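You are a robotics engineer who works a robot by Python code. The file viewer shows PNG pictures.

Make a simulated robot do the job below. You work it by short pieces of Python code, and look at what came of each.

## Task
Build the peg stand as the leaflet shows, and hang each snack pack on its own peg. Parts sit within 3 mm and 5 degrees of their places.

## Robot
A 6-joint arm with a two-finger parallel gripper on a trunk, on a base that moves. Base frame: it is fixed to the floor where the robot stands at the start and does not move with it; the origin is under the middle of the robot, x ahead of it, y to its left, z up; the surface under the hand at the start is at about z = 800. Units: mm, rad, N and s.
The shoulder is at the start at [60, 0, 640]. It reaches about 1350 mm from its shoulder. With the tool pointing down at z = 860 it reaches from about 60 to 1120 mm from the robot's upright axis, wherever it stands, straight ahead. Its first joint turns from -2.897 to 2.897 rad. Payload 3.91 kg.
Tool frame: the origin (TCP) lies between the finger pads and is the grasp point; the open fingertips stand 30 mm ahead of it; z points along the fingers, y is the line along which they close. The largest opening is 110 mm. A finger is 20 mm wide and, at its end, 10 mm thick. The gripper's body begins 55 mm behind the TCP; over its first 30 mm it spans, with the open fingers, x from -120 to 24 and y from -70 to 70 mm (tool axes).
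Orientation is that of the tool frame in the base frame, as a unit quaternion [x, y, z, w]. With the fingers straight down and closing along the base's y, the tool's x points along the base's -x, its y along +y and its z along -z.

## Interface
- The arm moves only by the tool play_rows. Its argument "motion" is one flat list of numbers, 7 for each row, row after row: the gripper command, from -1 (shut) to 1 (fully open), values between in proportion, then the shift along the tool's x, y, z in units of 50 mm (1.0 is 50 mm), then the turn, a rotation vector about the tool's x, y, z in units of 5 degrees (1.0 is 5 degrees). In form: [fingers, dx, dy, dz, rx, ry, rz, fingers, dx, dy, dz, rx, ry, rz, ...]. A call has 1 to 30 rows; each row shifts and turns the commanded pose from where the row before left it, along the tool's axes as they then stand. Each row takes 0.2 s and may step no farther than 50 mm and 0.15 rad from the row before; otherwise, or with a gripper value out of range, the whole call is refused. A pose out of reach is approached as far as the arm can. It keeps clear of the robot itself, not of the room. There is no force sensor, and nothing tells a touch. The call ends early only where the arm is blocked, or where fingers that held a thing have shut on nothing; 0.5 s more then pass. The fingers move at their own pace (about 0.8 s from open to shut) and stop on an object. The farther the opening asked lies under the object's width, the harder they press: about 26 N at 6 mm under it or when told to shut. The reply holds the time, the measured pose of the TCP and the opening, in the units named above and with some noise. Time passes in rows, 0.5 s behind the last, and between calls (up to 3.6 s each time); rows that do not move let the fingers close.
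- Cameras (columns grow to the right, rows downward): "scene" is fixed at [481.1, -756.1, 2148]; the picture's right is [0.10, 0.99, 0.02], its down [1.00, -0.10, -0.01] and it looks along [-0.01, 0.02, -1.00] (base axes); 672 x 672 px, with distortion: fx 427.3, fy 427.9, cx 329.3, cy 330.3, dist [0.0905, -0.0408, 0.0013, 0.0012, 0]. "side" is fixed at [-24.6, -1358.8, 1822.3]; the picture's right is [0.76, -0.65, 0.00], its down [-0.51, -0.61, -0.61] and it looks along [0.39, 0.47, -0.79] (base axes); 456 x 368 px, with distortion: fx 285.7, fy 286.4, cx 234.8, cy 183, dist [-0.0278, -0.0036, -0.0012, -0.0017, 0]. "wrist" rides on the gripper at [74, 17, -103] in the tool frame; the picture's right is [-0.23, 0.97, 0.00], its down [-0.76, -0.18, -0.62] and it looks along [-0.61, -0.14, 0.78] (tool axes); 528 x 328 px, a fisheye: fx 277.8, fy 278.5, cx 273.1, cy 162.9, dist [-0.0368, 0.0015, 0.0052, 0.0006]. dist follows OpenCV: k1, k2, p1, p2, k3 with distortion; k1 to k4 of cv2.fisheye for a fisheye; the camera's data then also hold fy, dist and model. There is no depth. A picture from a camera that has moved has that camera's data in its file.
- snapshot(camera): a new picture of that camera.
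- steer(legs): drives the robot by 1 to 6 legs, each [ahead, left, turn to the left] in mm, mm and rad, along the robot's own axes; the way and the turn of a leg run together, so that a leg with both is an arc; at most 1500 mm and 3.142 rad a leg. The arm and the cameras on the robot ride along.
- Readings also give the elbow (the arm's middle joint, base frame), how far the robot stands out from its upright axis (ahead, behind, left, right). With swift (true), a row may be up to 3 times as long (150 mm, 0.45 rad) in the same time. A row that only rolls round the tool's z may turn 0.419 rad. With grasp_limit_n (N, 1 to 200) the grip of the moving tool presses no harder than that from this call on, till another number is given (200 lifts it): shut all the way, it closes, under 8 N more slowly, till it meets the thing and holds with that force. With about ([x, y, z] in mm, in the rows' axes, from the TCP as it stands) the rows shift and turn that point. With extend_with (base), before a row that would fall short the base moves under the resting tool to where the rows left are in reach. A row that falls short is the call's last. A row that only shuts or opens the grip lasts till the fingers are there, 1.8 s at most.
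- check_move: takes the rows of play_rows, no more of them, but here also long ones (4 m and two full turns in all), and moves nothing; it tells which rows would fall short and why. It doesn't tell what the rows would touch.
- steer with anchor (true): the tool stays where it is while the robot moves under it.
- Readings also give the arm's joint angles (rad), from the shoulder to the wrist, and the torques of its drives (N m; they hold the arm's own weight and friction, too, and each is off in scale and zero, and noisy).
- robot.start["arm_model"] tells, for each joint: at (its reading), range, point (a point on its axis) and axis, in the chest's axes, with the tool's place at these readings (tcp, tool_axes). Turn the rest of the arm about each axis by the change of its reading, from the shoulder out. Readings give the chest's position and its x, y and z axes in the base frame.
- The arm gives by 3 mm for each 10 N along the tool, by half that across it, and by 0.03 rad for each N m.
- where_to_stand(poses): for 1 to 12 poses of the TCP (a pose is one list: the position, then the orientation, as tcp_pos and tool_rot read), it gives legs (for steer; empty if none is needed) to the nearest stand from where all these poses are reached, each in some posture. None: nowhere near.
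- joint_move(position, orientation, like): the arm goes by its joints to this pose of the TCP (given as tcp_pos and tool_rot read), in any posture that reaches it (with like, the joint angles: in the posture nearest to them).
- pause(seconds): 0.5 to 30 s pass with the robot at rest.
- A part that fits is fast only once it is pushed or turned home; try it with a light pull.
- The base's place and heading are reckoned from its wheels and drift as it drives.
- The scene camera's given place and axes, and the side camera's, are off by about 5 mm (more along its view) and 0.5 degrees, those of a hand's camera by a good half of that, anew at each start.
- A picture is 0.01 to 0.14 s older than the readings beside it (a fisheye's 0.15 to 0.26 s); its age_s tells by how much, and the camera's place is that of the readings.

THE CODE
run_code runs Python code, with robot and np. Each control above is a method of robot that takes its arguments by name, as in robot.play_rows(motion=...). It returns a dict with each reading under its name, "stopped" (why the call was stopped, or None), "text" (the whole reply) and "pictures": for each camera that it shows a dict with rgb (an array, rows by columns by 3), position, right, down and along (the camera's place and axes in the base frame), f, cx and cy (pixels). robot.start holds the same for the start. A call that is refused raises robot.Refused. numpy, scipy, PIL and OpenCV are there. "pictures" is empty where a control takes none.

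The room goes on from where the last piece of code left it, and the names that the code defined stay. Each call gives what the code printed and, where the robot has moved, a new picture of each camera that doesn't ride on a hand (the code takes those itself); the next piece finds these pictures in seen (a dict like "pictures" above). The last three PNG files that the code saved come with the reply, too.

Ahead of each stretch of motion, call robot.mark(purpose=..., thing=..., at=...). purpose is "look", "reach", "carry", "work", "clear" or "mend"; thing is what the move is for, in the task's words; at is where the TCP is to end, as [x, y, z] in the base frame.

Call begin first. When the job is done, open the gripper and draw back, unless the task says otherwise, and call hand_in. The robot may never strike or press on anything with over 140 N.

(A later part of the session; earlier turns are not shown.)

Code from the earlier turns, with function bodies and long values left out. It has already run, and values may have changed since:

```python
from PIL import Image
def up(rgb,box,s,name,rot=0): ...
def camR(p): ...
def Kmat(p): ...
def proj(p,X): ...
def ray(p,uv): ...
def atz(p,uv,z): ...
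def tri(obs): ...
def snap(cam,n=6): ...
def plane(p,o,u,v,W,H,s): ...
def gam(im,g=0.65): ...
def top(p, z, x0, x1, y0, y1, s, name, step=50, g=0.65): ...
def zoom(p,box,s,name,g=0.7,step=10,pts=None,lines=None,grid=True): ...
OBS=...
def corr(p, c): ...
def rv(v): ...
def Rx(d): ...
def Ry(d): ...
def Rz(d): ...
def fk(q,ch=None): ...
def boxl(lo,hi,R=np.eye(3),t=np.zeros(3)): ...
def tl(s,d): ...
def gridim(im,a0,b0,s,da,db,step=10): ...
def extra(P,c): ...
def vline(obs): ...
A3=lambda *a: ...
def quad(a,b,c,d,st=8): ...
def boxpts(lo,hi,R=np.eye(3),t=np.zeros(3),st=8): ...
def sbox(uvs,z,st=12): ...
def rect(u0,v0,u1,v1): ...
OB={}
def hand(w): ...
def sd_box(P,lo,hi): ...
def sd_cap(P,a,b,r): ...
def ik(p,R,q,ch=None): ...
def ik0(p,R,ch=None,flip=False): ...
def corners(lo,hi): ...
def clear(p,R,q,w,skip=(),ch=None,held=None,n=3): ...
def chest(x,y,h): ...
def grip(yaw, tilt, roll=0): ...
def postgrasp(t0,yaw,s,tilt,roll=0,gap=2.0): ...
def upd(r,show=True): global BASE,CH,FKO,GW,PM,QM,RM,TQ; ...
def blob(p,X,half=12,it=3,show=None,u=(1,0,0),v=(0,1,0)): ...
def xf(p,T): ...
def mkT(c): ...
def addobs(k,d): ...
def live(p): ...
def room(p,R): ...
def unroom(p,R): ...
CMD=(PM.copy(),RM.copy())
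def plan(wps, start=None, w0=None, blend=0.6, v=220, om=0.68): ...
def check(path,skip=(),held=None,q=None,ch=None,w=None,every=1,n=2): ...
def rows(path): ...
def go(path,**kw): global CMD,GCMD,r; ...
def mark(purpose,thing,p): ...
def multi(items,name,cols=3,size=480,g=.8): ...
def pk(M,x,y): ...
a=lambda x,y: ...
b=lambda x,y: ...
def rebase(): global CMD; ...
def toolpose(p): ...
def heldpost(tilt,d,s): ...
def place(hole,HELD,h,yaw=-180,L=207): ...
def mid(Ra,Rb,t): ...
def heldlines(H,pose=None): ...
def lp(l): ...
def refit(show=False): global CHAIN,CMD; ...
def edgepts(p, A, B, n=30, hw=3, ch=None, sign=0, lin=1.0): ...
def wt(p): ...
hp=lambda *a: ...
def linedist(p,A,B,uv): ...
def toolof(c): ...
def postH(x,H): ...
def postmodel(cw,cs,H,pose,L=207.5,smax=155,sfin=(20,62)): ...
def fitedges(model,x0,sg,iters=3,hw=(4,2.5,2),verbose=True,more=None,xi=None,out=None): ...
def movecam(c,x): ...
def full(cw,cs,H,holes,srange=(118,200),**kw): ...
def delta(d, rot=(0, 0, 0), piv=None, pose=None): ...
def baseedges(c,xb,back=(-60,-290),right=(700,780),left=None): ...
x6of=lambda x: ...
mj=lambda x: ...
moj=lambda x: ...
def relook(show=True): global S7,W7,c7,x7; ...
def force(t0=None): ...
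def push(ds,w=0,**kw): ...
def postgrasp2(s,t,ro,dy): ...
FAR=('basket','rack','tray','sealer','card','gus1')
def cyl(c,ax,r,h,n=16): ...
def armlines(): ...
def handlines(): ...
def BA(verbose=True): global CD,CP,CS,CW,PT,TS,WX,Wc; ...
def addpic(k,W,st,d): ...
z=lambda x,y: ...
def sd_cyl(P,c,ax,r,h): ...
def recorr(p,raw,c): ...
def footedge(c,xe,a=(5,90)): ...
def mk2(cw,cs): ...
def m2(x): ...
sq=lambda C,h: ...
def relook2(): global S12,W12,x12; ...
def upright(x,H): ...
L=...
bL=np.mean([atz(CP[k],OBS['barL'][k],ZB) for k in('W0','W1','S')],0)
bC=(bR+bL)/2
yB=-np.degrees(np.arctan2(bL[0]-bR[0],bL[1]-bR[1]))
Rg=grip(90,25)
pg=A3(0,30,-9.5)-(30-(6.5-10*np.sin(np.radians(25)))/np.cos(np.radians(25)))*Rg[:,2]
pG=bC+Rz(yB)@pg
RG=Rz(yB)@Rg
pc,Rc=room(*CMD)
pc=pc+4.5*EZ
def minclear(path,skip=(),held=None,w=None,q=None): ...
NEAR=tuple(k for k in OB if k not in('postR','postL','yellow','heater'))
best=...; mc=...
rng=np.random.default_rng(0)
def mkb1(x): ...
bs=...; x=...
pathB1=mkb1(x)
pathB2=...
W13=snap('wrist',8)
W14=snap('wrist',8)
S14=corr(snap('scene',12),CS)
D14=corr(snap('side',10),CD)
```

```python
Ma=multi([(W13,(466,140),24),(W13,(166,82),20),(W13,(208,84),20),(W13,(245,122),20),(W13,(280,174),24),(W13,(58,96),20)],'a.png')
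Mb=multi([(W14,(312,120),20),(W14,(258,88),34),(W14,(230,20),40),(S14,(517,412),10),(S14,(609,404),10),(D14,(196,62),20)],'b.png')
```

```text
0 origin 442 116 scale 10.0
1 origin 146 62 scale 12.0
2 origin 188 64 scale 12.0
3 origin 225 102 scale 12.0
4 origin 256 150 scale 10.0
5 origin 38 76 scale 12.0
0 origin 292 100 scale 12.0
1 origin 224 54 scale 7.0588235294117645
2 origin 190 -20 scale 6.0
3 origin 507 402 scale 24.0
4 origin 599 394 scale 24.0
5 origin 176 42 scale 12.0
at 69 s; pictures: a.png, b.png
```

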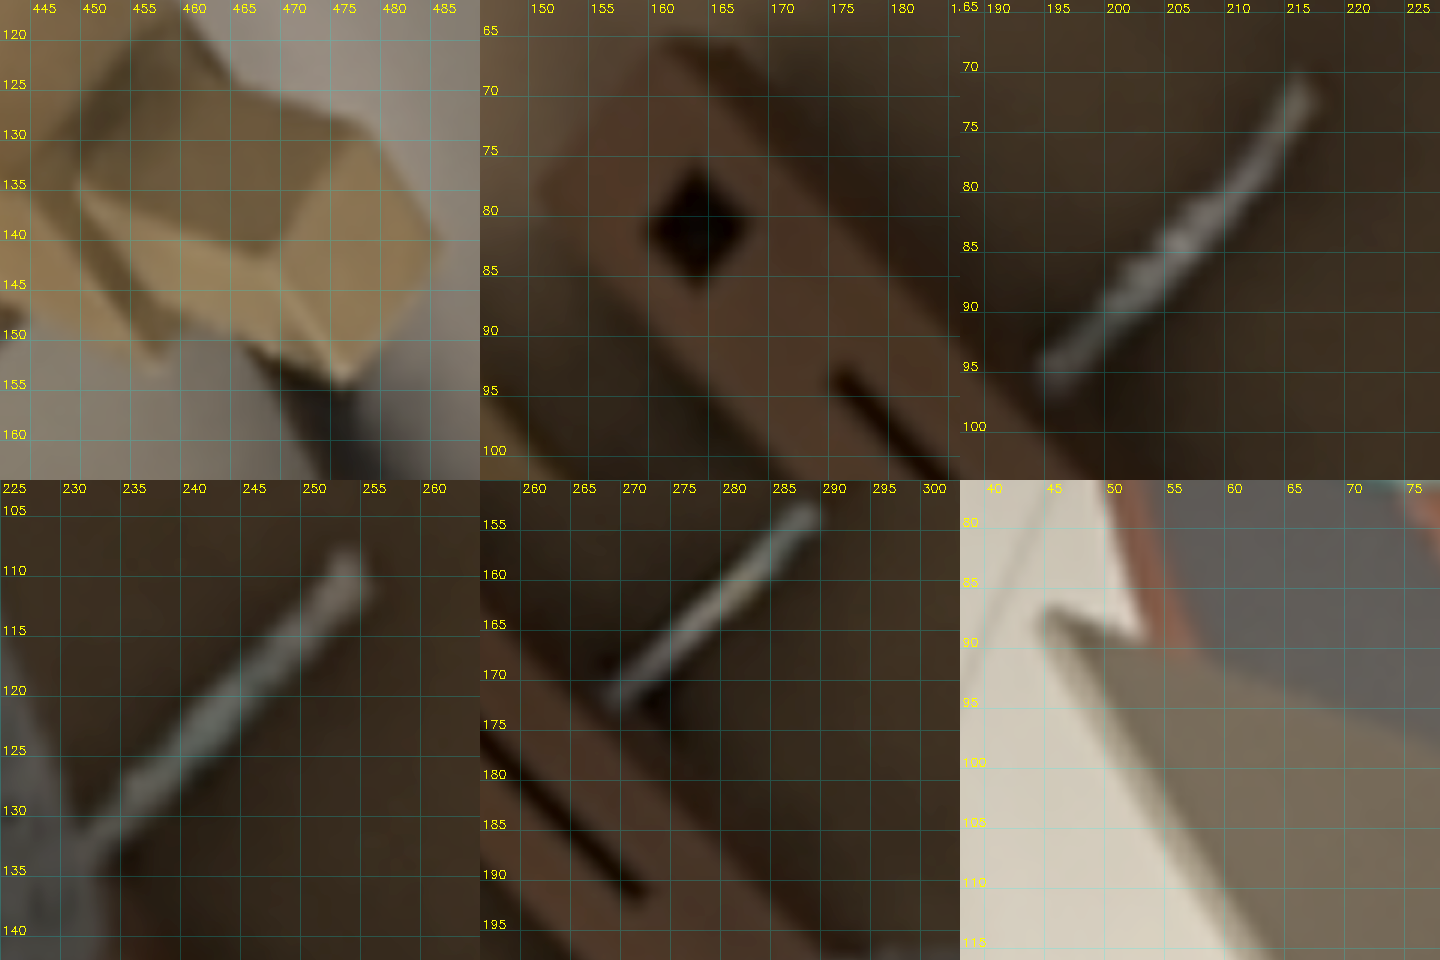

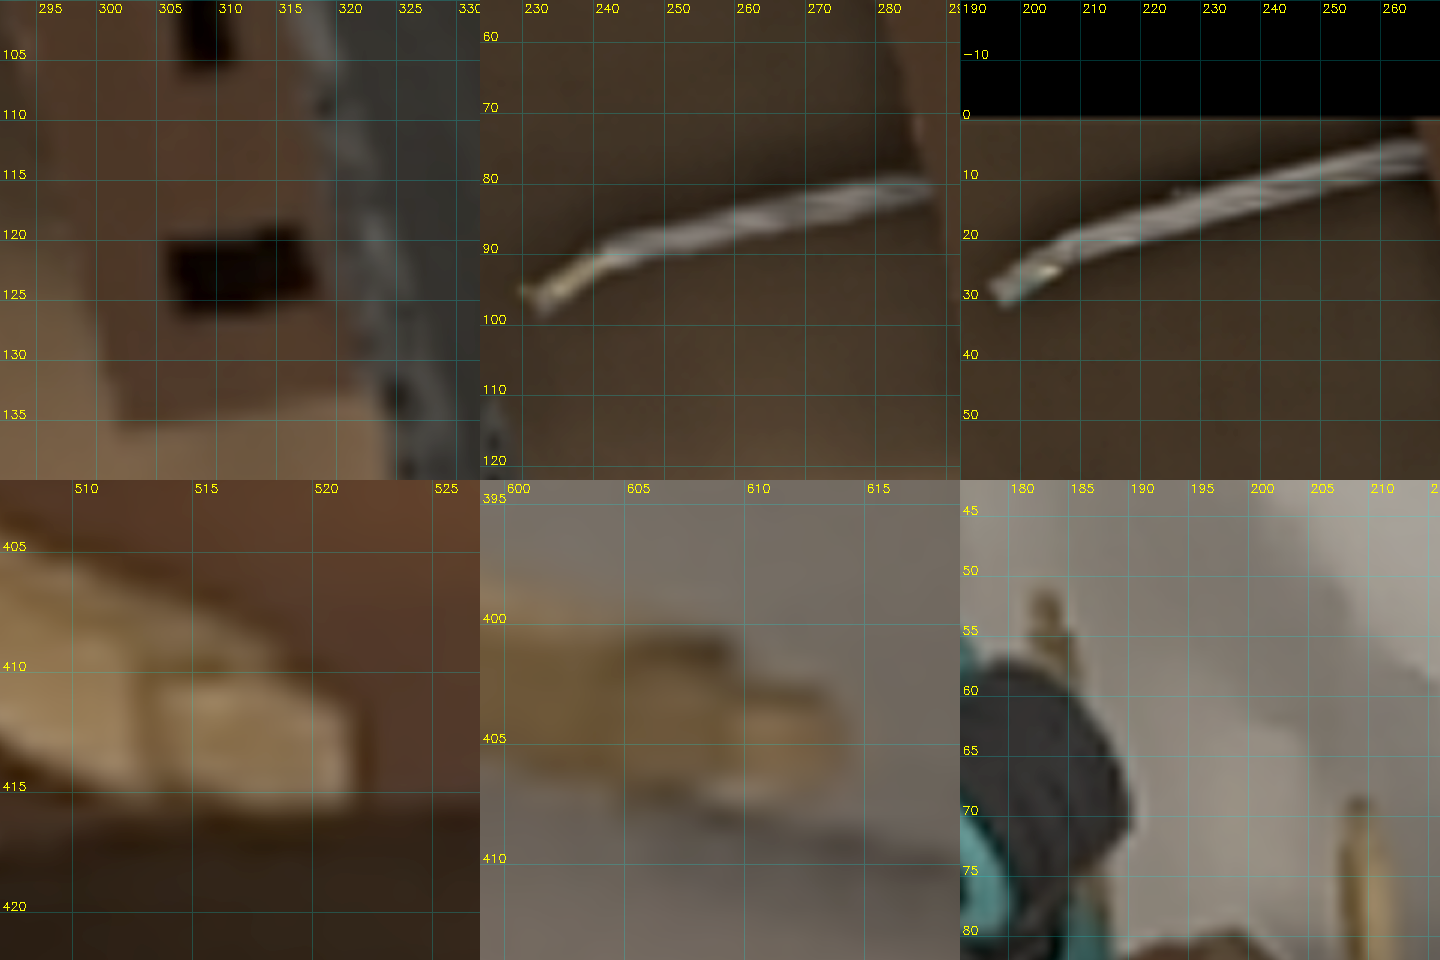

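```python
a=lambda x,y:pk(Ma,x,y);b=lambda x,y:pk(Mb,x,y)
addpic('W13',W13,1,{'tenR':a(354.5,252.5),'barL':a(695,231),'tipL':a(1301,90),'tipM':a(348,568),'tipR':a(811,512),'Ytl':a(1042,613),'slotL':a(837,373),'slotR':a(643,897),'Bbr':z(1159,244),'Bfl':z(533,37),'pegL':a(1050,376),'pegM':a(84,857)})
addpic('W14',W14,1,{'barL':b(240,272),'slotL':b(209,68),'tipL':b(537,300),'tipM':b(1000,293),'pegL':b(932,187),'pegM':b(1424,157),'Bbl':z(413,521),'kneeM':b(1070,250)})
addobs('S',{'tenR':(519.75,413.85),'tenL':(612.0,405.3)});addobs('D',{'tenR':(209,69.5),'tenL':(183.2,52.2)})
addobs('W0',{'tipM':(377.8,70.2),'tipL':(416.7,69.6),'slotL':(432.4,38.4),'slotR':(319.2,39.3)})
addobs('W1',{'tipM':z(1035,181),'tipL':z(1147,181),'slotL':z(1192,91.5),'slotR':z(866,92)})
BA(['holeL','holeR','tenL','tenR','barL','barR','tipL','tipM','tipR','slotL','slotR','pegL','pegM','Ytl','Bbr'])
print(np.linalg.norm(PT['barL']-PT['barR']),toolof(CP['W14'])[0]-room(*CMD)[0])
top(CP['W14'],PT['barL'][2],540,680,-200,-10,6,'a.png',step=10)
top(CP['W13'],PT['barL'][2],530,660,-310,-10,4.5,'b.png',step=10)
```

```text
W [-0.24 -0.04 -0.31] [0.92 2.66 2.36] sd [0.13 0.1  0.11] [0.45 0.48 0.52]
stand 1 [-0.02  0.06 -2.21] [-29.03  -8.94   0.73] [0.   1.08 1.04 0.66]
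[('W5', [-0.0, 0.0, -0.0], [0.0, 0.2, -0.3]), ('W8', [-0.0, -0.1, 0.0], [-0.5, 0.4, 0.6]), ('W13', [0.1, -0.1, 0.0], [-0.2, -0.5, -0.3]), ('W14', [-0.0, -0.0, 0.0], [-0.4, -0.1, -0.1])]
Ytl [538.5  11.1 962.5] sd [1.6 2.  1.9] {'S': [-0.0, 0.1], 'D': [-0.1, 0.2], 'W13': [-0.1, -0.0]}
holeR [ 731.  -278.6  831.6] sd [1.3 1.1 1.3] {'S': [0.0, -0.0], 'D': [0.1, 0.1], 'W0': [-0.1, -0.1], 'W1': [0.2, 0.2], 'W5': [-0.0, 0.1], 'W8': [-0.0, -0.0]}
holeL [730.5 -48.9 831.4] sd [1.4 1.3 1.7] {'S': [0.0, 0.0], 'W0': [-0.1, 0.1], 'W5': [-0.0, 0.1]}
tipR [ 620.6 -242.9  817.9] sd [1.2 1.1 2. ] {'S': [0.5, -0.4], 'W0': [0.6, -0.6], 'W1': [-0.1, -0.0], 'W13': [2.3, 0.1]}
Bbr [ 786.8 -298.9  830.5] sd [1.4 1.2 1.4] {'S': [-0.1, -0.0], 'W0': [-0.1, -0.4], 'W1': [1.1, -0.1], 'W8': [-0.6, 0.2], 'W5': [-0.2, -0.1], 'W13': [-0.1, -0.1]}
barR [ 563.3 -281.7  820.2] sd [1.4 1.  3.6] {'W0': [0.0, 0.0], 'W1': [-0.0, -0.1], 'S': [0.0, 0.1]}
barL [584.7 -53.1 819.4] sd [1.3 1.4 1.5] {'W0': [-0.1, -0.1], 'W1': [-0.0, -0.2], 'S': [-0.1, -0.1], 'W13': [0.1, -0.1], 'W14': [0.0, 0.1]}
tenR [ 731.9 -278.5 1039.5] sd [1.3 1.3 1.5] {'W13': [-0.0, -0.0], 'S': [-0.2, -0.2], 'D': [0.3, -0.7]}
tipL [ 637.2 -102.9  811. ] sd [1.3 1.4 1.7] {'W13': [0.1, 0.1], 'W14': [0.2, -0.1], 'W0': [0.1, 0.4], 'W1': [0.2, -0.0]}
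tipM [ 630.8 -172.1  811.2] sd [1.2 1.2 1.8] {'W13': [0.2, 0.1], 'W14': [0.3, -0.2], 'W0': [0.3, 0.5], 'W1': [0.2, 0.3]}
slotL [582.4 -76.9 818.8] sd [1.3 1.5 1.6] {'W13': [-0.3, -0.1], 'W14': [-0.2, 0.1], 'W0': [-0.1, 0.1], 'W1': [-0.4, -0.3]}
slotR [ 565.9 -257.5  819.8] sd [1.2 1.1 2. ] {'W13': [-0.4, -0.1], 'W0': [-0.1, 0.2], 'W1': [-0.2, -0.0]}
pegL [593.2 -97.4 805.4] sd [1.3 1.6 1.8] {'W13': [-0.6, 0.2], 'W14': [-0.3, -0.1]}
pegM [ 586.8 -168.8  808.3] sd [1.2 1.3 2. ] {'W13': [-0.7, 0.1], 'W14': [-0.2, -0.1]}
tenL [ 732.4  -44.2 1030.2] sd [2.  3.3 4.3] {'S': [0.0, -0.0], 'D': [0.1, 0.0]}
229.5700611021888 [-0.11  1.07  1.37]
at 69 s; pictures: a.png, b.png
```

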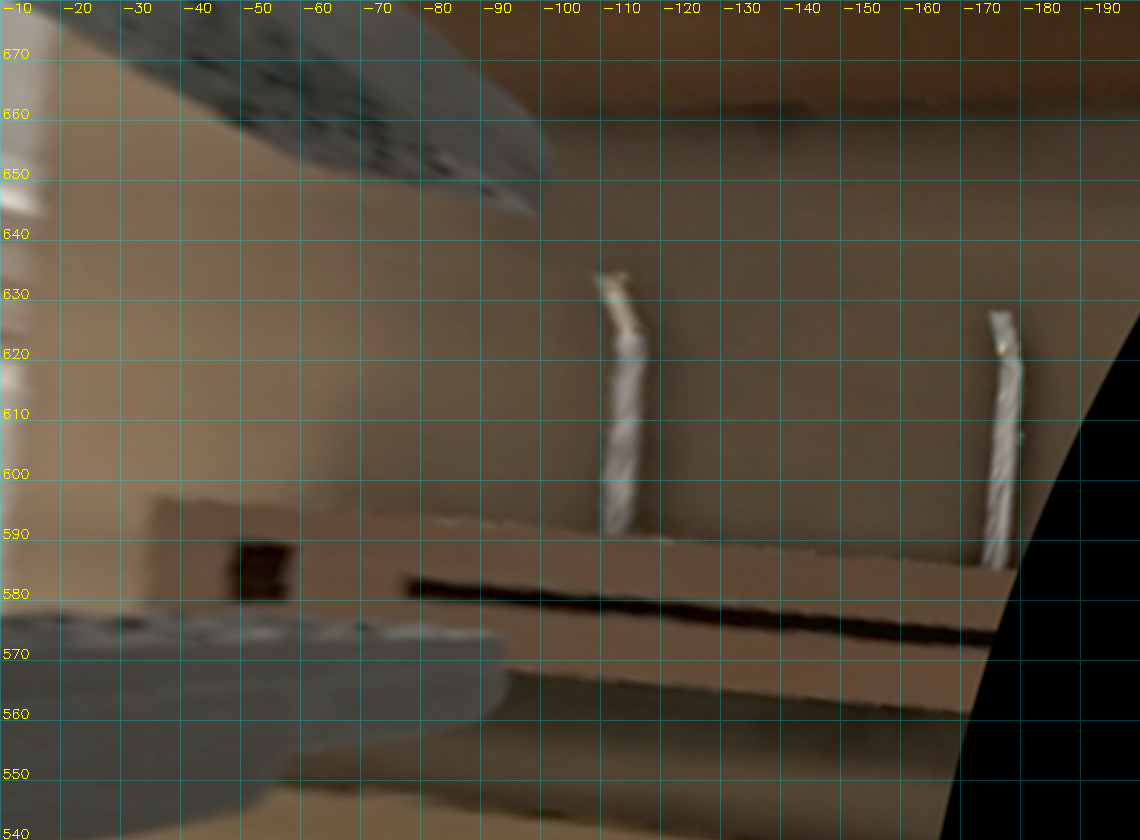

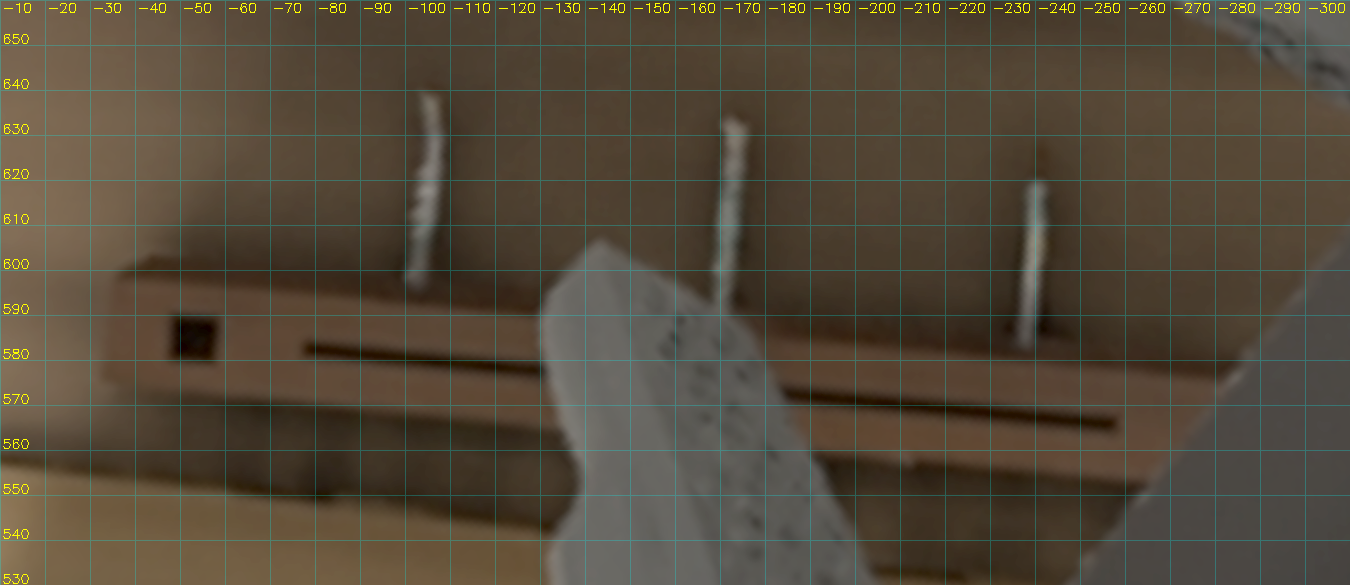

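```python
del OBS['tipR']['W13']
Pl=np.array([PT[k] for k in('PLbl','PLbr','PLtr','Lr','Lg','Lo','L1','L2','L3','L4')]);c0=Pl[3:].mean(0)
n=np.linalg.svd(Pl-Pl.mean(0))[2][2];lu=PT['PLbr']-PT['PLbl'];lu-=n*(lu@n);lu/=np.linalg.norm(lu);lv=np.cross(n,lu);lv*=-np.sign(lv[2])
o=PT['PLbl']-n*((PT['PLbl']-c0)@n);print(n,lu,lv)
i1=gridim(plane(CP['W8'],o+10*lu-120*lv,lu,lv,110,115,8),0,0,8,8,8);i2=gridim(plane(CP['W2'],o+120*lu-130*lv,lu,lv,130,125,8),0,0,8,8,8)
Image.fromarray(i1).save('a.png');Image.fromarray(i2).save('b.png')
Image.fromarray(gam(plane(CP['S'],o-300*lv,lu,lv,420,300,3),.8)).save('c.png')
```

```text
[-0.86  0.08  0.5 ] [-0.09 -1.   -0.  ] [-0.5   0.05 -0.86]
at 69 s; pictures: a.png, b.png, c.png
```

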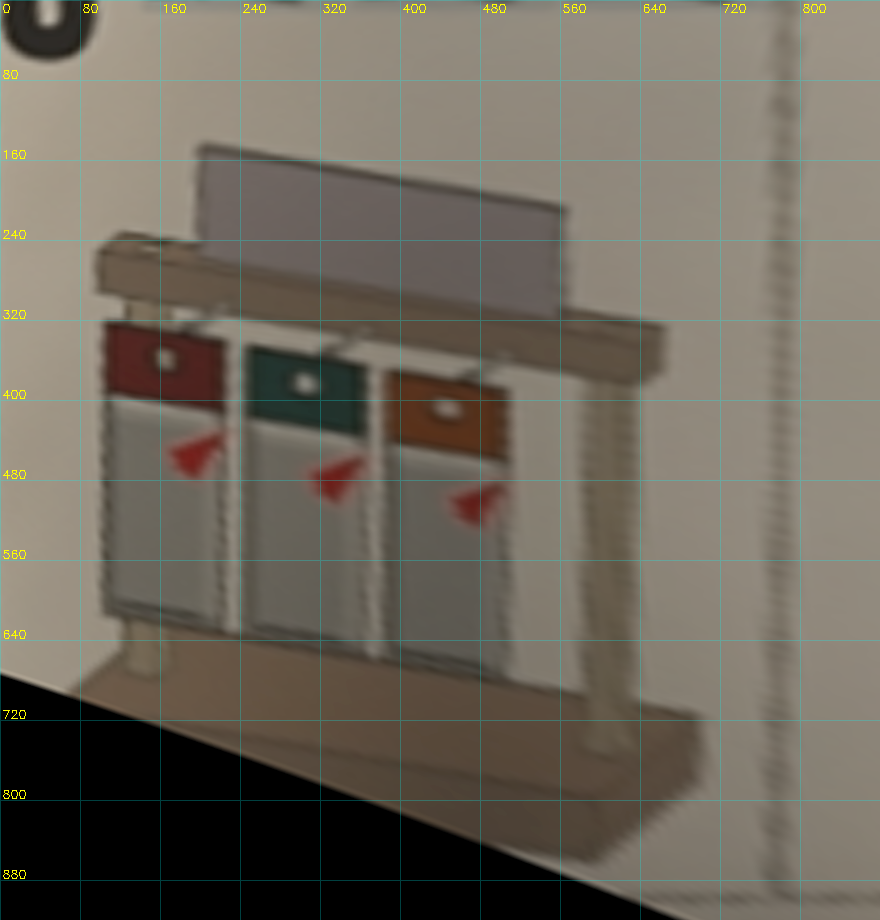

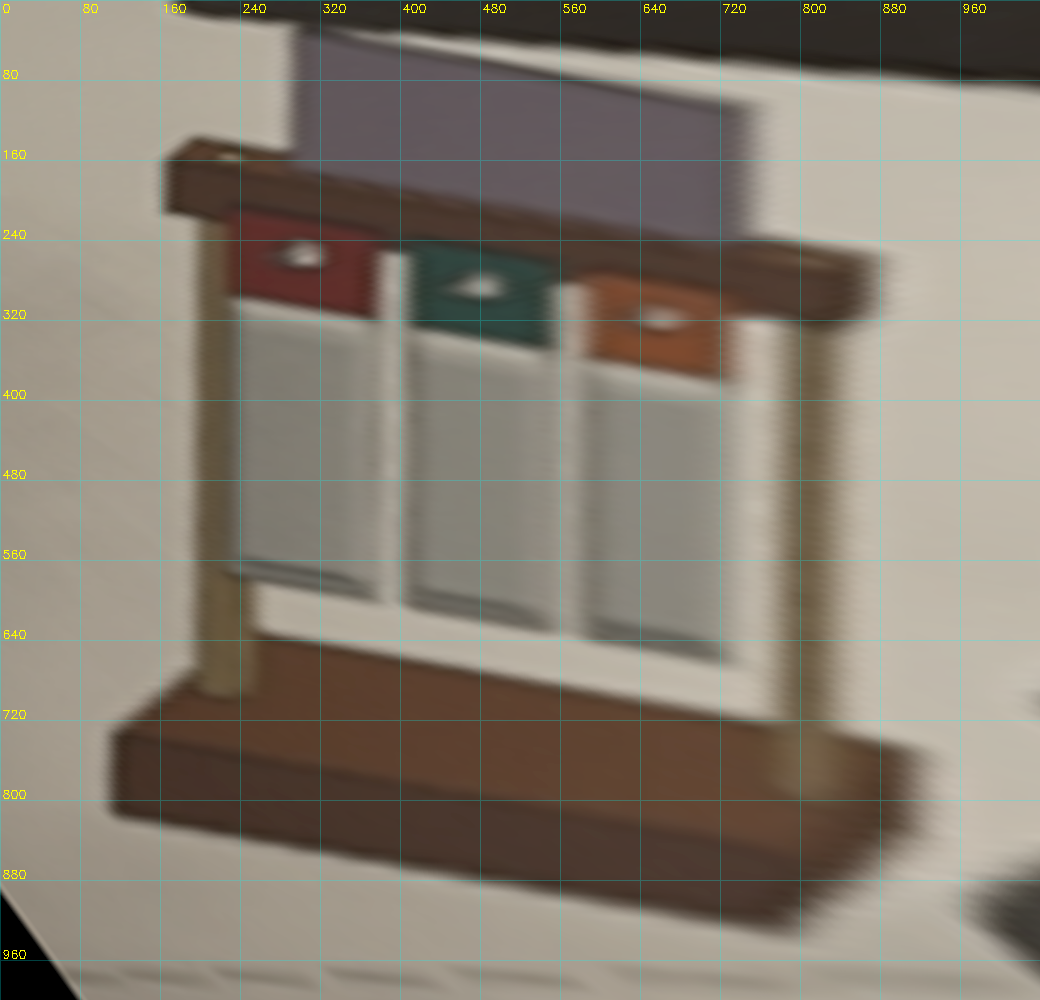

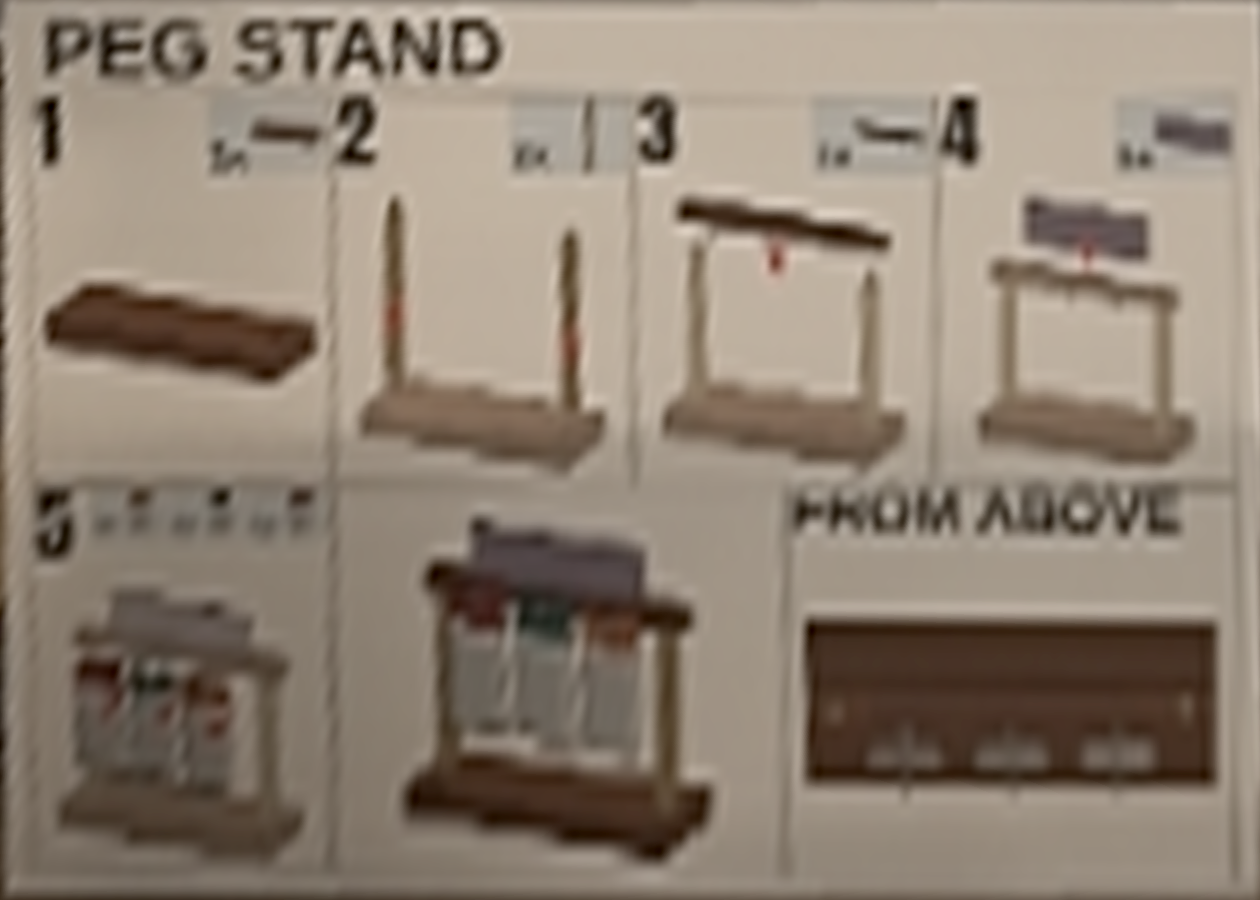

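```python
bC=(PT['barL']+PT['barR'])/2;bC[2]=819.5;yB=-5.35
pG=bC+Rz(yB)@pg-A3(0,.7,.8);RG=Rz(yB)@Rg
go(plan([(pG+A3(7,0,20),RG,48,80),(pG+A3(.5,0,0),RG,48,60)],blend=.4))
W15=snap('wrist',8)
p,R=room(*CMD);go([(p,R,0)])
W16=snap('wrist',8)
BARH=((-12,-135,-20),(58,135,0),Rg.T,-Rg.T@pg)
LB=boxl((-12,-135,-20),(12,135,0),Rz(yB),bC)
zoom(live(W15),(50,0,450,230),3.5,'a.png',step=20,lines=LB,pts=[PT['barL'],PT['tipL'],PT['tipM']],grid=False)
zoom(live(W16),(50,0,450,230),3.5,'b.png',step=20,pts=[PT['barL'],PT['tipL'],PT['tipM']],grid=False)
```

```text
t 70.7 room [ 576.6 -150.5  835.8] err [ 0.4 -0.8  1.7] [-0.28 -0.15  0.02] w 47.2 tq [  1.86 -31.36   0.52 -24.22   0.55   0.45   0.14] None ["joints allow a turn about the tool's z of: [5.76, 0.0]"]
t 71.2 room [ 576.2 -149.2  836.3] err [0.  0.5 2.2] [-0.2  -0.07  0.04] w 23.3 tq [  1.96 -31.32   0.59 -24.78   0.61   0.59   0.12] None ["joints allow a turn about the tool's z of: [5.76, 0.0]"]
at 71 s; pictures: scene, side, a.png, b.png
```

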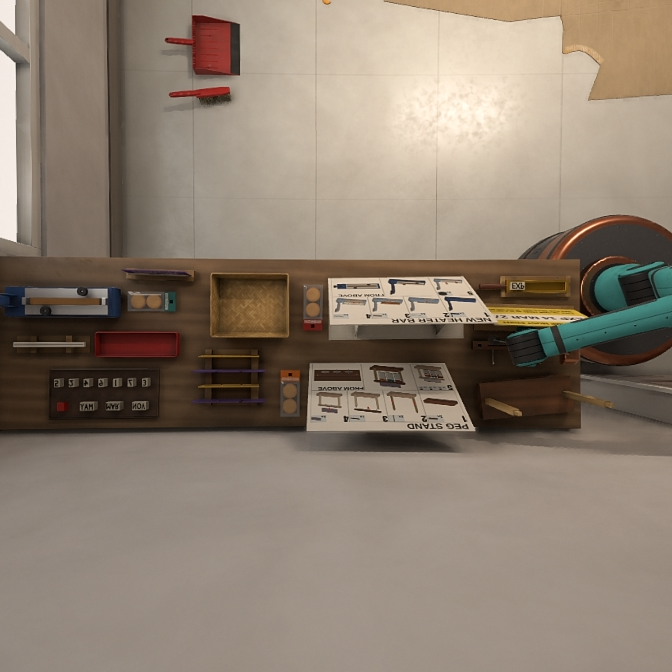

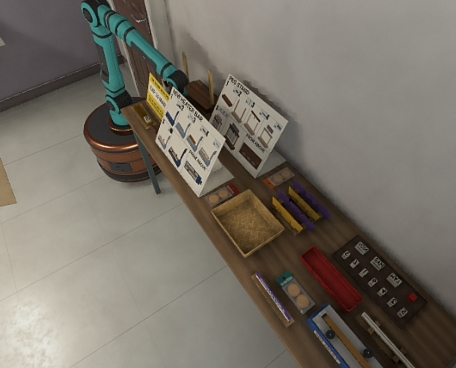

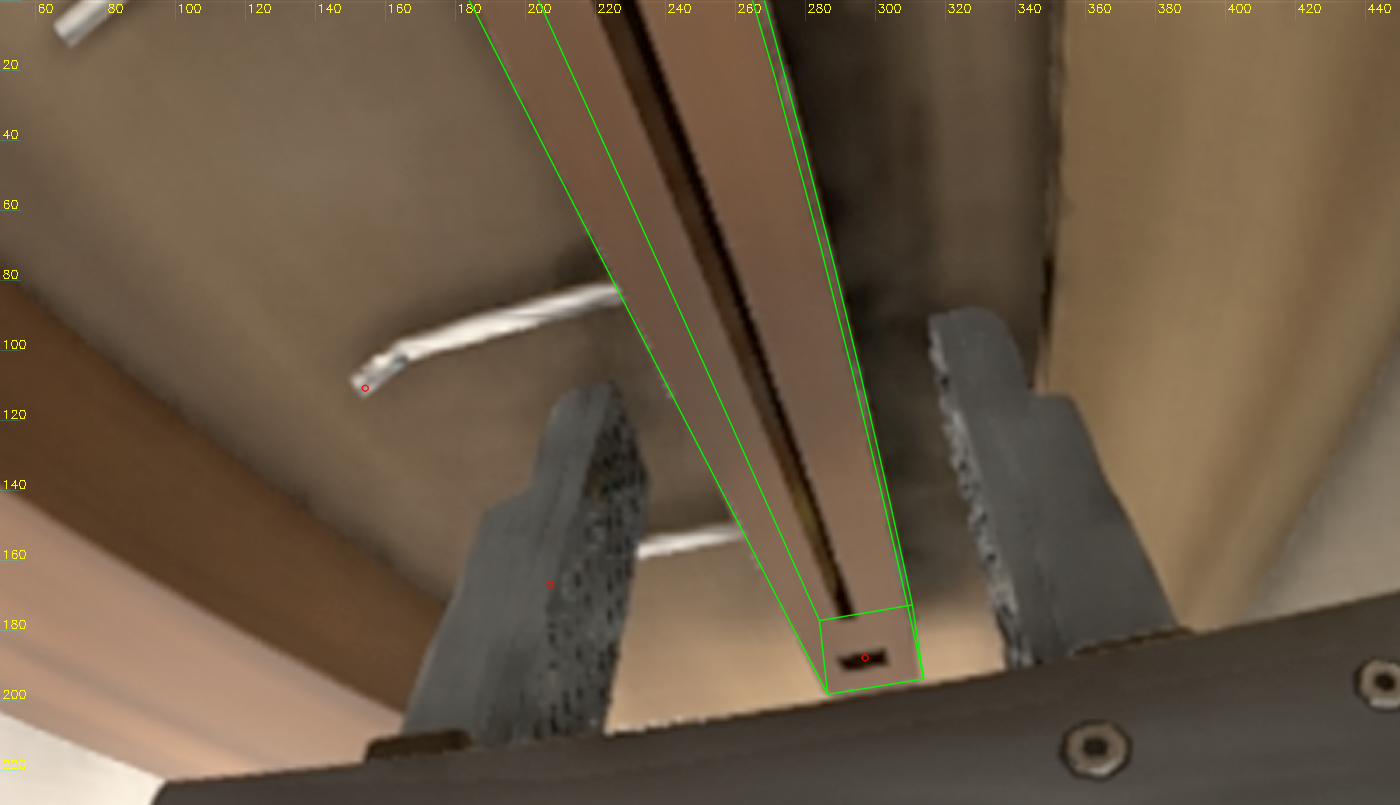

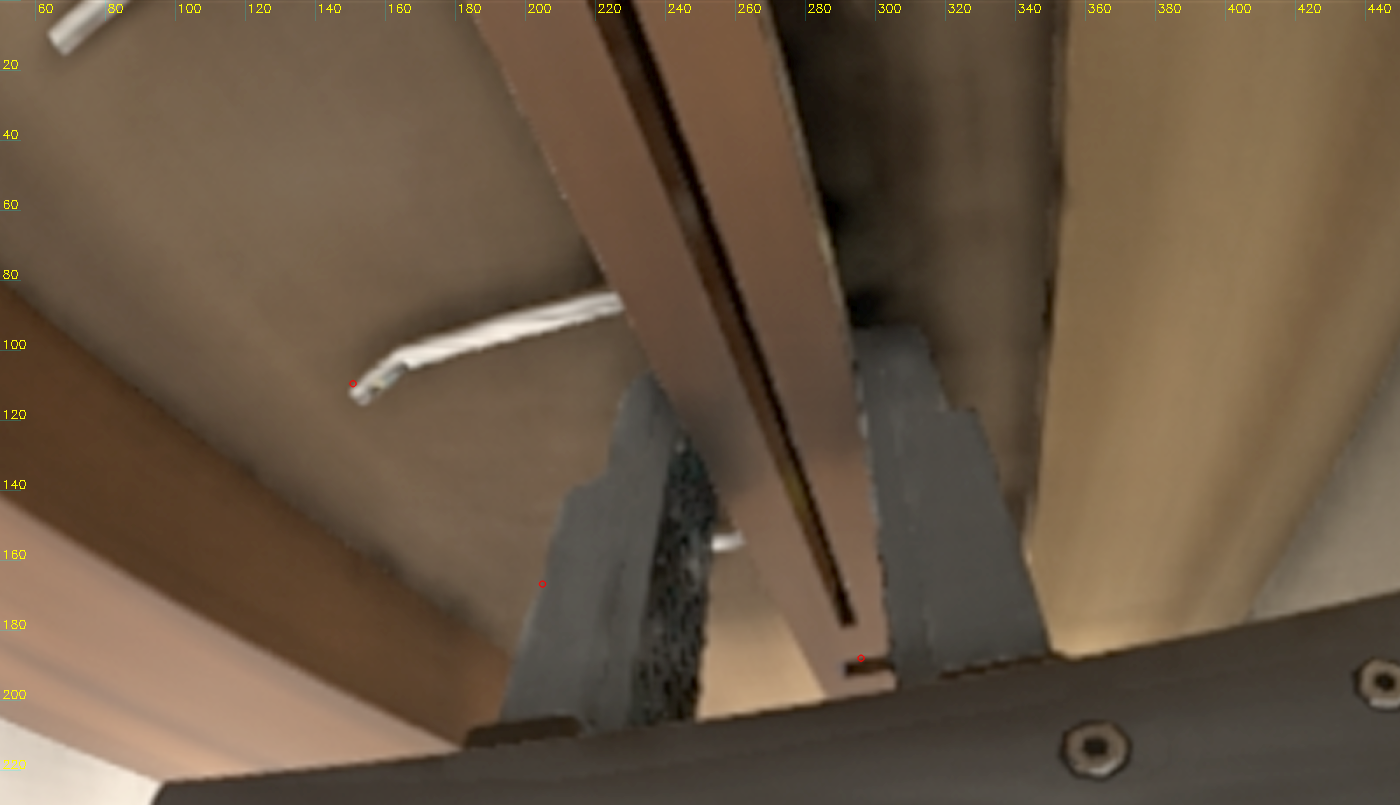

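```python
del OB['bar']
for k,h in(('postL','holeL'),('postR','holeR')):OB[k]=boxpts((-8,-8,0),(8,8,208),np.eye(3),PT[h],5)
def barwp(c,yaw): return (np.array(c,float)+Rz(yaw)@pg,Rz(yaw)@Rg,0)
sC=A3(731.2,-163.6,1039)
path=plan([barwp(bC+A3(10,0,22),yB)+(90,),barwp(bC+A3(42,0,110),yB-8),barwp((630,-160,1010),-28),barwp((645,-160,1078),-55),barwp((665,-160,1080),-120),barwp(sC+A3(-44,0,32),-179.75)],om=.7)
q=check(path,held=BARH,w=24,skip=FAR,every=3);print(len(path))
mc=minclear(path[2:],FAR,BARH,24);print(mc);assert mc[0]>10 and len(path)<=30
mark('carry','peg bar',barwp(sC,-179.75)[0])
go(path)
W17=snap('wrist',8);S17=corr(snap('scene',12),CS);D17=corr(snap('side',10),CD)
zoom(live(W17),(0,0,528,250),2.8,'a.png',step=20,lines=heldlines(((-12,-135,-20),(12,135,0))+BARH[2:]),pts=[PT['tenR']],grid=False)
zoom(S17,(480,350,640,430),9,'b.png',grid=False)
```

```text
0 [ 577. -150.  837.] [-0.23  0.1   0.    1.93  0.14  1.53 -2.85] dq0.01   [(7.8, 'body', 'yellow'), (31.0, 'held', 'base')]
1 [ 582. -149.  847.] [-0.23  0.1   0.    1.91  0.14  1.54 -2.84] dq0.02   [(8.6, 'body', 'yellow'), (26.5, 'held', 'base')]
3 [ 603. -149.  901.] [-0.26  0.08  0.    1.84  0.18  1.63 -2.74] dq0.06   [(22.6, 'body', 'yellow'), (34.0, 'held', 'base')]
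5 [ 628. -147.  981.] [-0.27  0.04  0.    1.72  0.26  1.72 -2.51] dq0.12   [(0.6, 'held', 'postL'), (59.9, 'held', 'yellow')]
6 [ 637. -146. 1015.] [-0.27  0.03  0.    1.68  0.3   1.75 -2.37] dq0.14   [(1.8, 'held', 'postL'), (51.7, 'held', 'yellow')]
7 [ 644. -146. 1042.] [-0.27  0.02  0.    1.64  0.35  1.75 -2.23] dq0.14   [(1.0, 'held', 'postL'), (55.7, 'held', 'yellow')]
8 [ 651. -147. 1064.] [-0.27  0.01  0.    1.62  0.38  1.74 -2.09] dq0.14   [(-1.8, 'held', 'postL'), (62.1, 'held', 'wall')]
9 [ 656. -149. 1080.] [-0.27 -0.    0.    1.6   0.41  1.71 -1.95] dq0.14   [(10.4, 'held', 'postL'), (49.7, 'held', 'wall')]
12 [ 666. -155. 1094.] [-0.27 -0.05  0.    1.62  0.44  1.57 -1.56] dq0.13   [(33.0, 'held', 'wall'), (66.3, 'held', 'postL')]
15 [ 674. -162. 1095.] [-0.29 -0.09  0.    1.66  0.4   1.39 -1.17] dq0.14   [(37.5, 'held', 'wall'), (44.8, 'held', 'postR')]
18 [ 680. -169. 1095.] [-0.34 -0.12  0.    1.69  0.29  1.23 -0.72] dq0.15   [(19.8, 'held', 'postR'), (36.8, 'held', 'wall')]
21 [ 684. -174. 1092.] [-0.41 -0.13  0.    1.71  0.1   1.14 -0.22] dq0.17   [(16.7, 'held', 'postR'), (58.0, 'held', 'wall')]
24 [ 686. -179. 1088.] [-0.47 -0.12  0.    1.7  -0.12  1.14  0.3 ] dq0.17   [(13.4, 'held', 'postR'), (50.8, 'held', 'postL')]
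27 [ 687. -182. 1086.] [-0.51 -0.11  0.    1.69 -0.22  1.18  0.56] dq0.03   [(26.0, 'held', 'postR'), (26.4, 'held', 'postL')]
28
(-1.8, 'held', 'postL')
Traceback (most recent call last):
  File "code60", line 7, in <module>
    mc=minclear(path[2:],FAR,BARH,24);print(mc);assert mc[0]>10 and len(path)<=30
                                                       ^^^^^^^^^^^^^^^^^^^^^^^^^^
AssertionError
at 71 s; pictures: none, as the robot has not moved
```

```python
path=plan([barwp(bC+A3(10,0,22),yB)+(90,),barwp(bC+A3(40,0,110),yB-5),barwp((622,-165,1015),-20),barwp((636,-160,1082),-42),barwp((665,-160,1082),-120),barwp(sC+A3(-44,0,32),-179.75)],om=.72)
mc=minclear(path[2:],FAR,BARH,24);print(mc,len(path));assert mc[0]>10 and len(path)<=30
mark('carry','peg bar',barwp(sC,-179.75)[0])
go(path)
W17=snap('wrist',8);S17=corr(snap('scene',12),CS);D17=corr(snap('side',10),CD)
zoom(live(W17),(0,0,528,250),2.8,'a.png',step=20,lines=heldlines(((-12,-135,-20),(12,135,0))+BARH[2:]),pts=[PT['tenR']],grid=False)
zoom(S17,(480,350,640,430),9,'b.png',grid=False)
```

```text
(2.1, 'held', 'postL') 28
Traceback (most recent call last):
  File "code61", line 2, in <module>
    mc=minclear(path[2:],FAR,BARH,24);print(mc,len(path));assert mc[0]>10 and len(path)<=30
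                                                                 ^^^^^^^^^^^^^^^^^^^^^^^^^^
AssertionError
at 71 s; pictures: none, as the robot has not moved
```

```python
BARH=((-12,-135,-20),(12,135,0))+BARH[2:];PEGH=((12,-72,-17),(58,72,-5))+BARH[2:]
mc=min(minclear(path[2:],FAR,BARH,24),minclear(path[2:],FAR,PEGH,24));print(mc,len(path));assert mc[0]>10 and len(path)<=30
mark('carry','peg bar',barwp(sC,-179.75)[0])
go(path)
W17=snap('wrist',8);S17=corr(snap('scene',12),CS);D17=corr(snap('side',10),CD)
zoom(live(W17),(0,0,528,250),2.8,'a.png',step=20,lines=heldlines(BARH),pts=[PT['tenR']],grid=False)
zoom(S17,(480,350,640,430),9,'b.png',grid=False)
```

```text
(4.0, 'held', 'postL') 28
Traceback (most recent call last):
  File "code62", line 2, in <module>
    mc=min(minclear(path[2:],FAR,BARH,24),minclear(path[2:],FAR,PEGH,24));print(mc,len(path));assert mc[0]>10 and len(path)<=30
                                                                                                     ^^^^^^^^^^^^^^^^^^^^^^^^^^
AssertionError
at 71 s; pictures: none, as the robot has not moved
```

```python
q=check(path[:14],held=BARH,w=24,skip=FAR,n=3)
```

```text
0 [ 578. -150.  837.] [-0.23  0.1   0.    1.93  0.14  1.53 -2.85] dq0.01   [(7.8, 'body', 'yellow'), (31.2, 'g1', 'table'), (57.4, 'held', 'tedge')]
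1 [ 582. -149.  848.] [-0.23  0.1   0.    1.91  0.14  1.54 -2.84] dq0.02   [(8.6, 'body', 'yellow'), (41.6, 'g1', 'table'), (56.9, 'wrist', 'heater')]
2 [ 590. -149.  870.] [-0.24  0.09  0.    1.88  0.15  1.58 -2.81] dq0.04   [(13.1, 'body', 'yellow'), (59.2, 'wrist', 'heater'), (61.9, 'held', 'base')]
3 [ 602. -149.  904.] [-0.26  0.08  0.    1.83  0.17  1.64 -2.76] dq0.05   [(23.1, 'body', 'yellow'), (59.2, 'held', 'base'), (61.6, 'copper', 'postL')]
4 [ 613. -149.  945.] [-0.27  0.06  0.    1.77  0.2   1.7  -2.68] dq0.07   [(36.5, 'body', 'yellow'), (46.8, 'copper', 'postL'), (71.1, 'cam', 'heater')]
5 [ 622. -148.  986.] [-0.27  0.05  0.    1.71  0.23  1.76 -2.59] dq0.09   [(51.4, 'copper', 'postL'), (61.4, 'cam', 'heater'), (67.0, 'held', 'yellow')]
6 [ 629. -148. 1023.] [-0.27  0.04  0.    1.65  0.27  1.79 -2.47] dq0.12   [(39.8, 'held', 'postL'), (61.8, 'held', 'yellow'), (72.5, 'cam', 'heater')]
7 [ 636. -147. 1054.] [-0.27  0.03  0.    1.61  0.31  1.81 -2.34] dq0.13   [(20.6, 'held', 'postL'), (69.9, 'held', 'yellow'), (72.4, 'held', 'heater')]
8 [ 643. -147. 1077.] [-0.27  0.02  0.    1.58  0.35  1.81 -2.19] dq0.15   [(4.0, 'held', 'postL'), (69.7, 'held', 'heater'), (81.9, 'held', 'yellow')]
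9 [ 648. -148. 1091.] [-0.26  0.01  0.    1.57  0.39  1.78 -2.05] dq0.14   [(16.0, 'held', 'postL'), (72.8, 'held', 'heater'), (87.5, 'copper', 'wall')]
10 [ 653. -150. 1097.] [-0.26 -0.01  0.    1.57  0.41  1.73 -1.91] dq0.14   [(25.5, 'held', 'postL'), (76.8, 'held', 'heater'), (78.0, 'copper', 'wall')]
11 [ 656. -152. 1097.] [-0.26 -0.02  0.    1.58  0.43  1.68 -1.78] dq0.13   [(38.5, 'held', 'postL'), (70.4, 'held', 'wall'), (86.2, 'held', 'heater')]
12 [ 660. -154. 1097.] [-0.26 -0.04  0.    1.6   0.44  1.62 -1.65] dq0.13   [(55.8, 'held', 'postL'), (59.7, 'held', 'wall'), (94.0, 'held', 'yellow')]
13 [ 663. -157. 1097.] [-0.27 -0.05  0.    1.62  0.44  1.55 -1.52] dq0.13   [(51.3, 'held', 'wall'), (72.5, 'held', 'postL'), (94.0, 'held', 'yellow')]
at 71 s; pictures: none, as the robot has not moved
```

```python
path=plan([barwp(bC+A3(10,0,22),yB)+(90,),barwp(bC+A3(40,0,110),yB-3),barwp((622,-165,1015),-14),barwp((632,-163,1088),-24),barwp((665,-160,1086),-120),barwp(sC+A3(-44,0,32),-179.75)],om=.73)
mc=min(minclear(path[2:],FAR,BARH,24),minclear(path[2:],FAR,PEGH,24));print(mc,len(path));assert mc[0]>10 and len(path)<=30
mark('carry','peg bar',barwp(sC,-179.75)[0])
go(path)
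W17=snap('wrist',8);S17=corr(snap('scene',12),CS);D17=corr(snap('side',10),CD)
zoom(live(W17),(0,0,528,250),2.8,'a.png',step=20,lines=heldlines(BARH),pts=[PT['tenR']],grid=False)
zoom(S17,(480,350,640,430),9,'b.png',grid=False)
```

```text
(13.1, 'body', 'yellow') 29
t 77.6 room [ 687.6 -182.4 1086.5] err [ 0.3 -0.5  0.1] [0.06 0.1  0.36] w 23.3 tq [  2.36 -20.82   0.89 -28.22   0.21  -0.53   0.1 ] None ["joints allow a turn about the tool's z of: [2.443, -3.491]"]
at 78 s; pictures: scene, side, a.png, b.png
```

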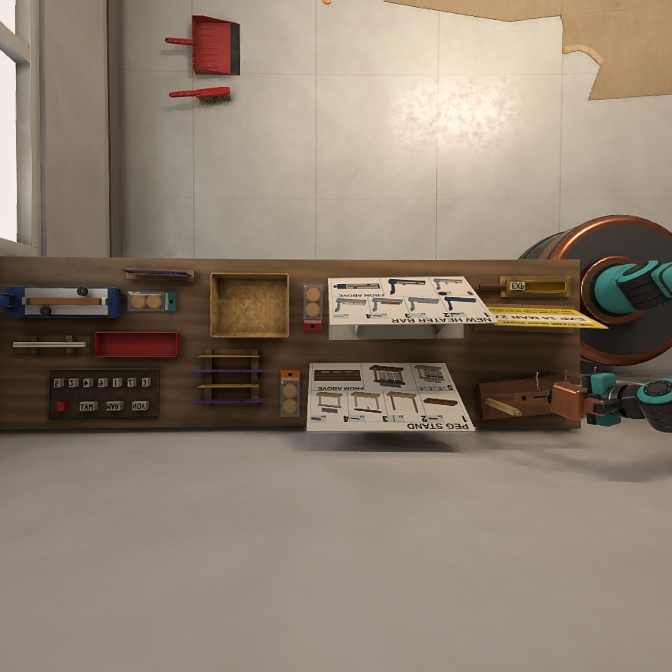

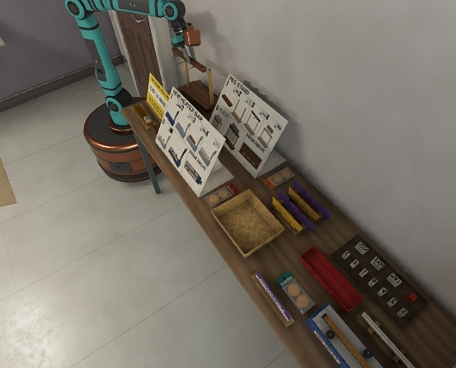

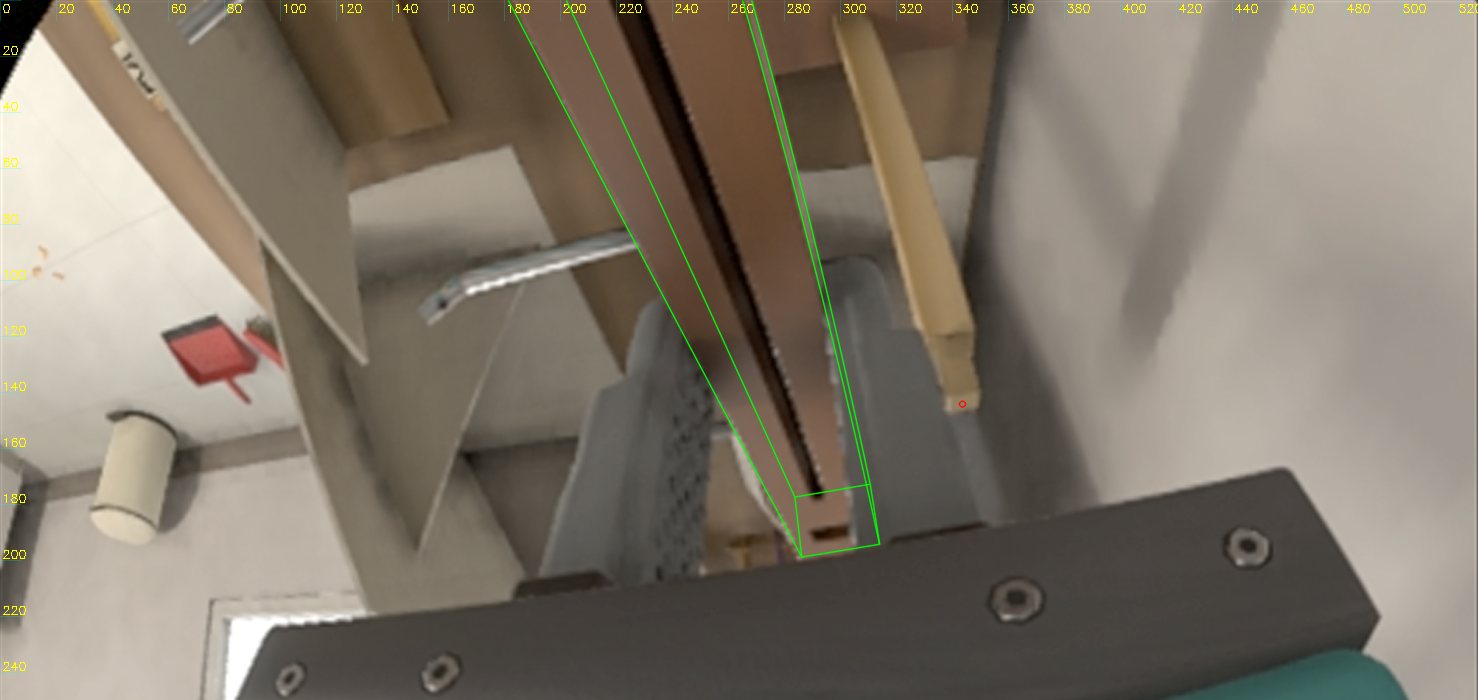

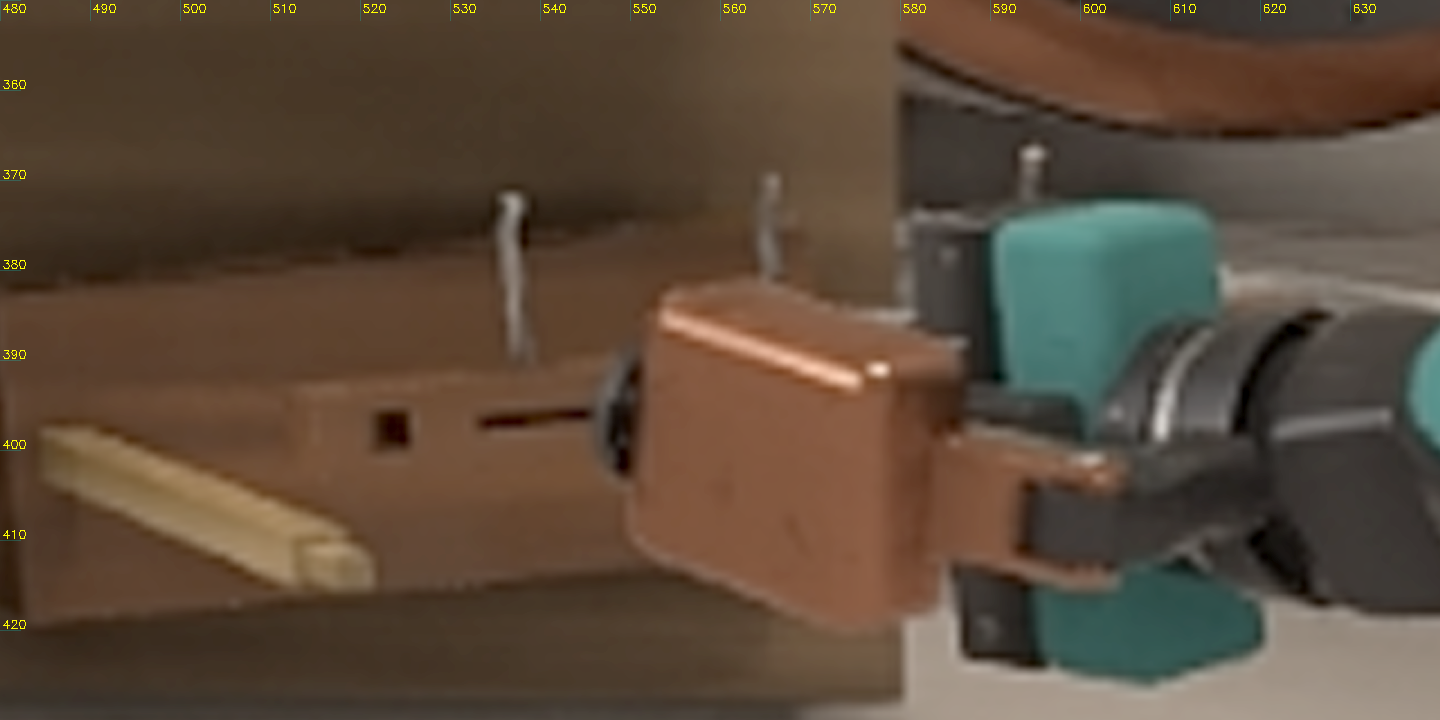

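```python
Ma=multi([(W17,(340,132),20),(W17,(296,186),15),(W17,(160,108),15),(W17,(73,12),15),(W17,(340,38),30),(W17,(180,54),15)],'a.png')
Mb=multi([(W15,(296,184),15),(W15,(160,106),15),(W15,(73,12),15),(W17,(128,124),15),(S17,(526,404),15),(W15,(225,84),15)],'b.png')
```

```text
0 origin 320 112 scale 12.0
1 origin 281 171 scale 16.0
2 origin 145 93 scale 16.0
3 origin 58 -3 scale 16.0
4 origin 310 8 scale 8.0
5 origin 165 39 scale 16.0
0 origin 281 169 scale 16.0
1 origin 145 91 scale 16.0
2 origin 58 -3 scale 16.0
3 origin 113 109 scale 16.0
4 origin 511 389 scale 16.0
5 origin 210 69 scale 16.0
at 78 s; pictures: a.png, b.png
```

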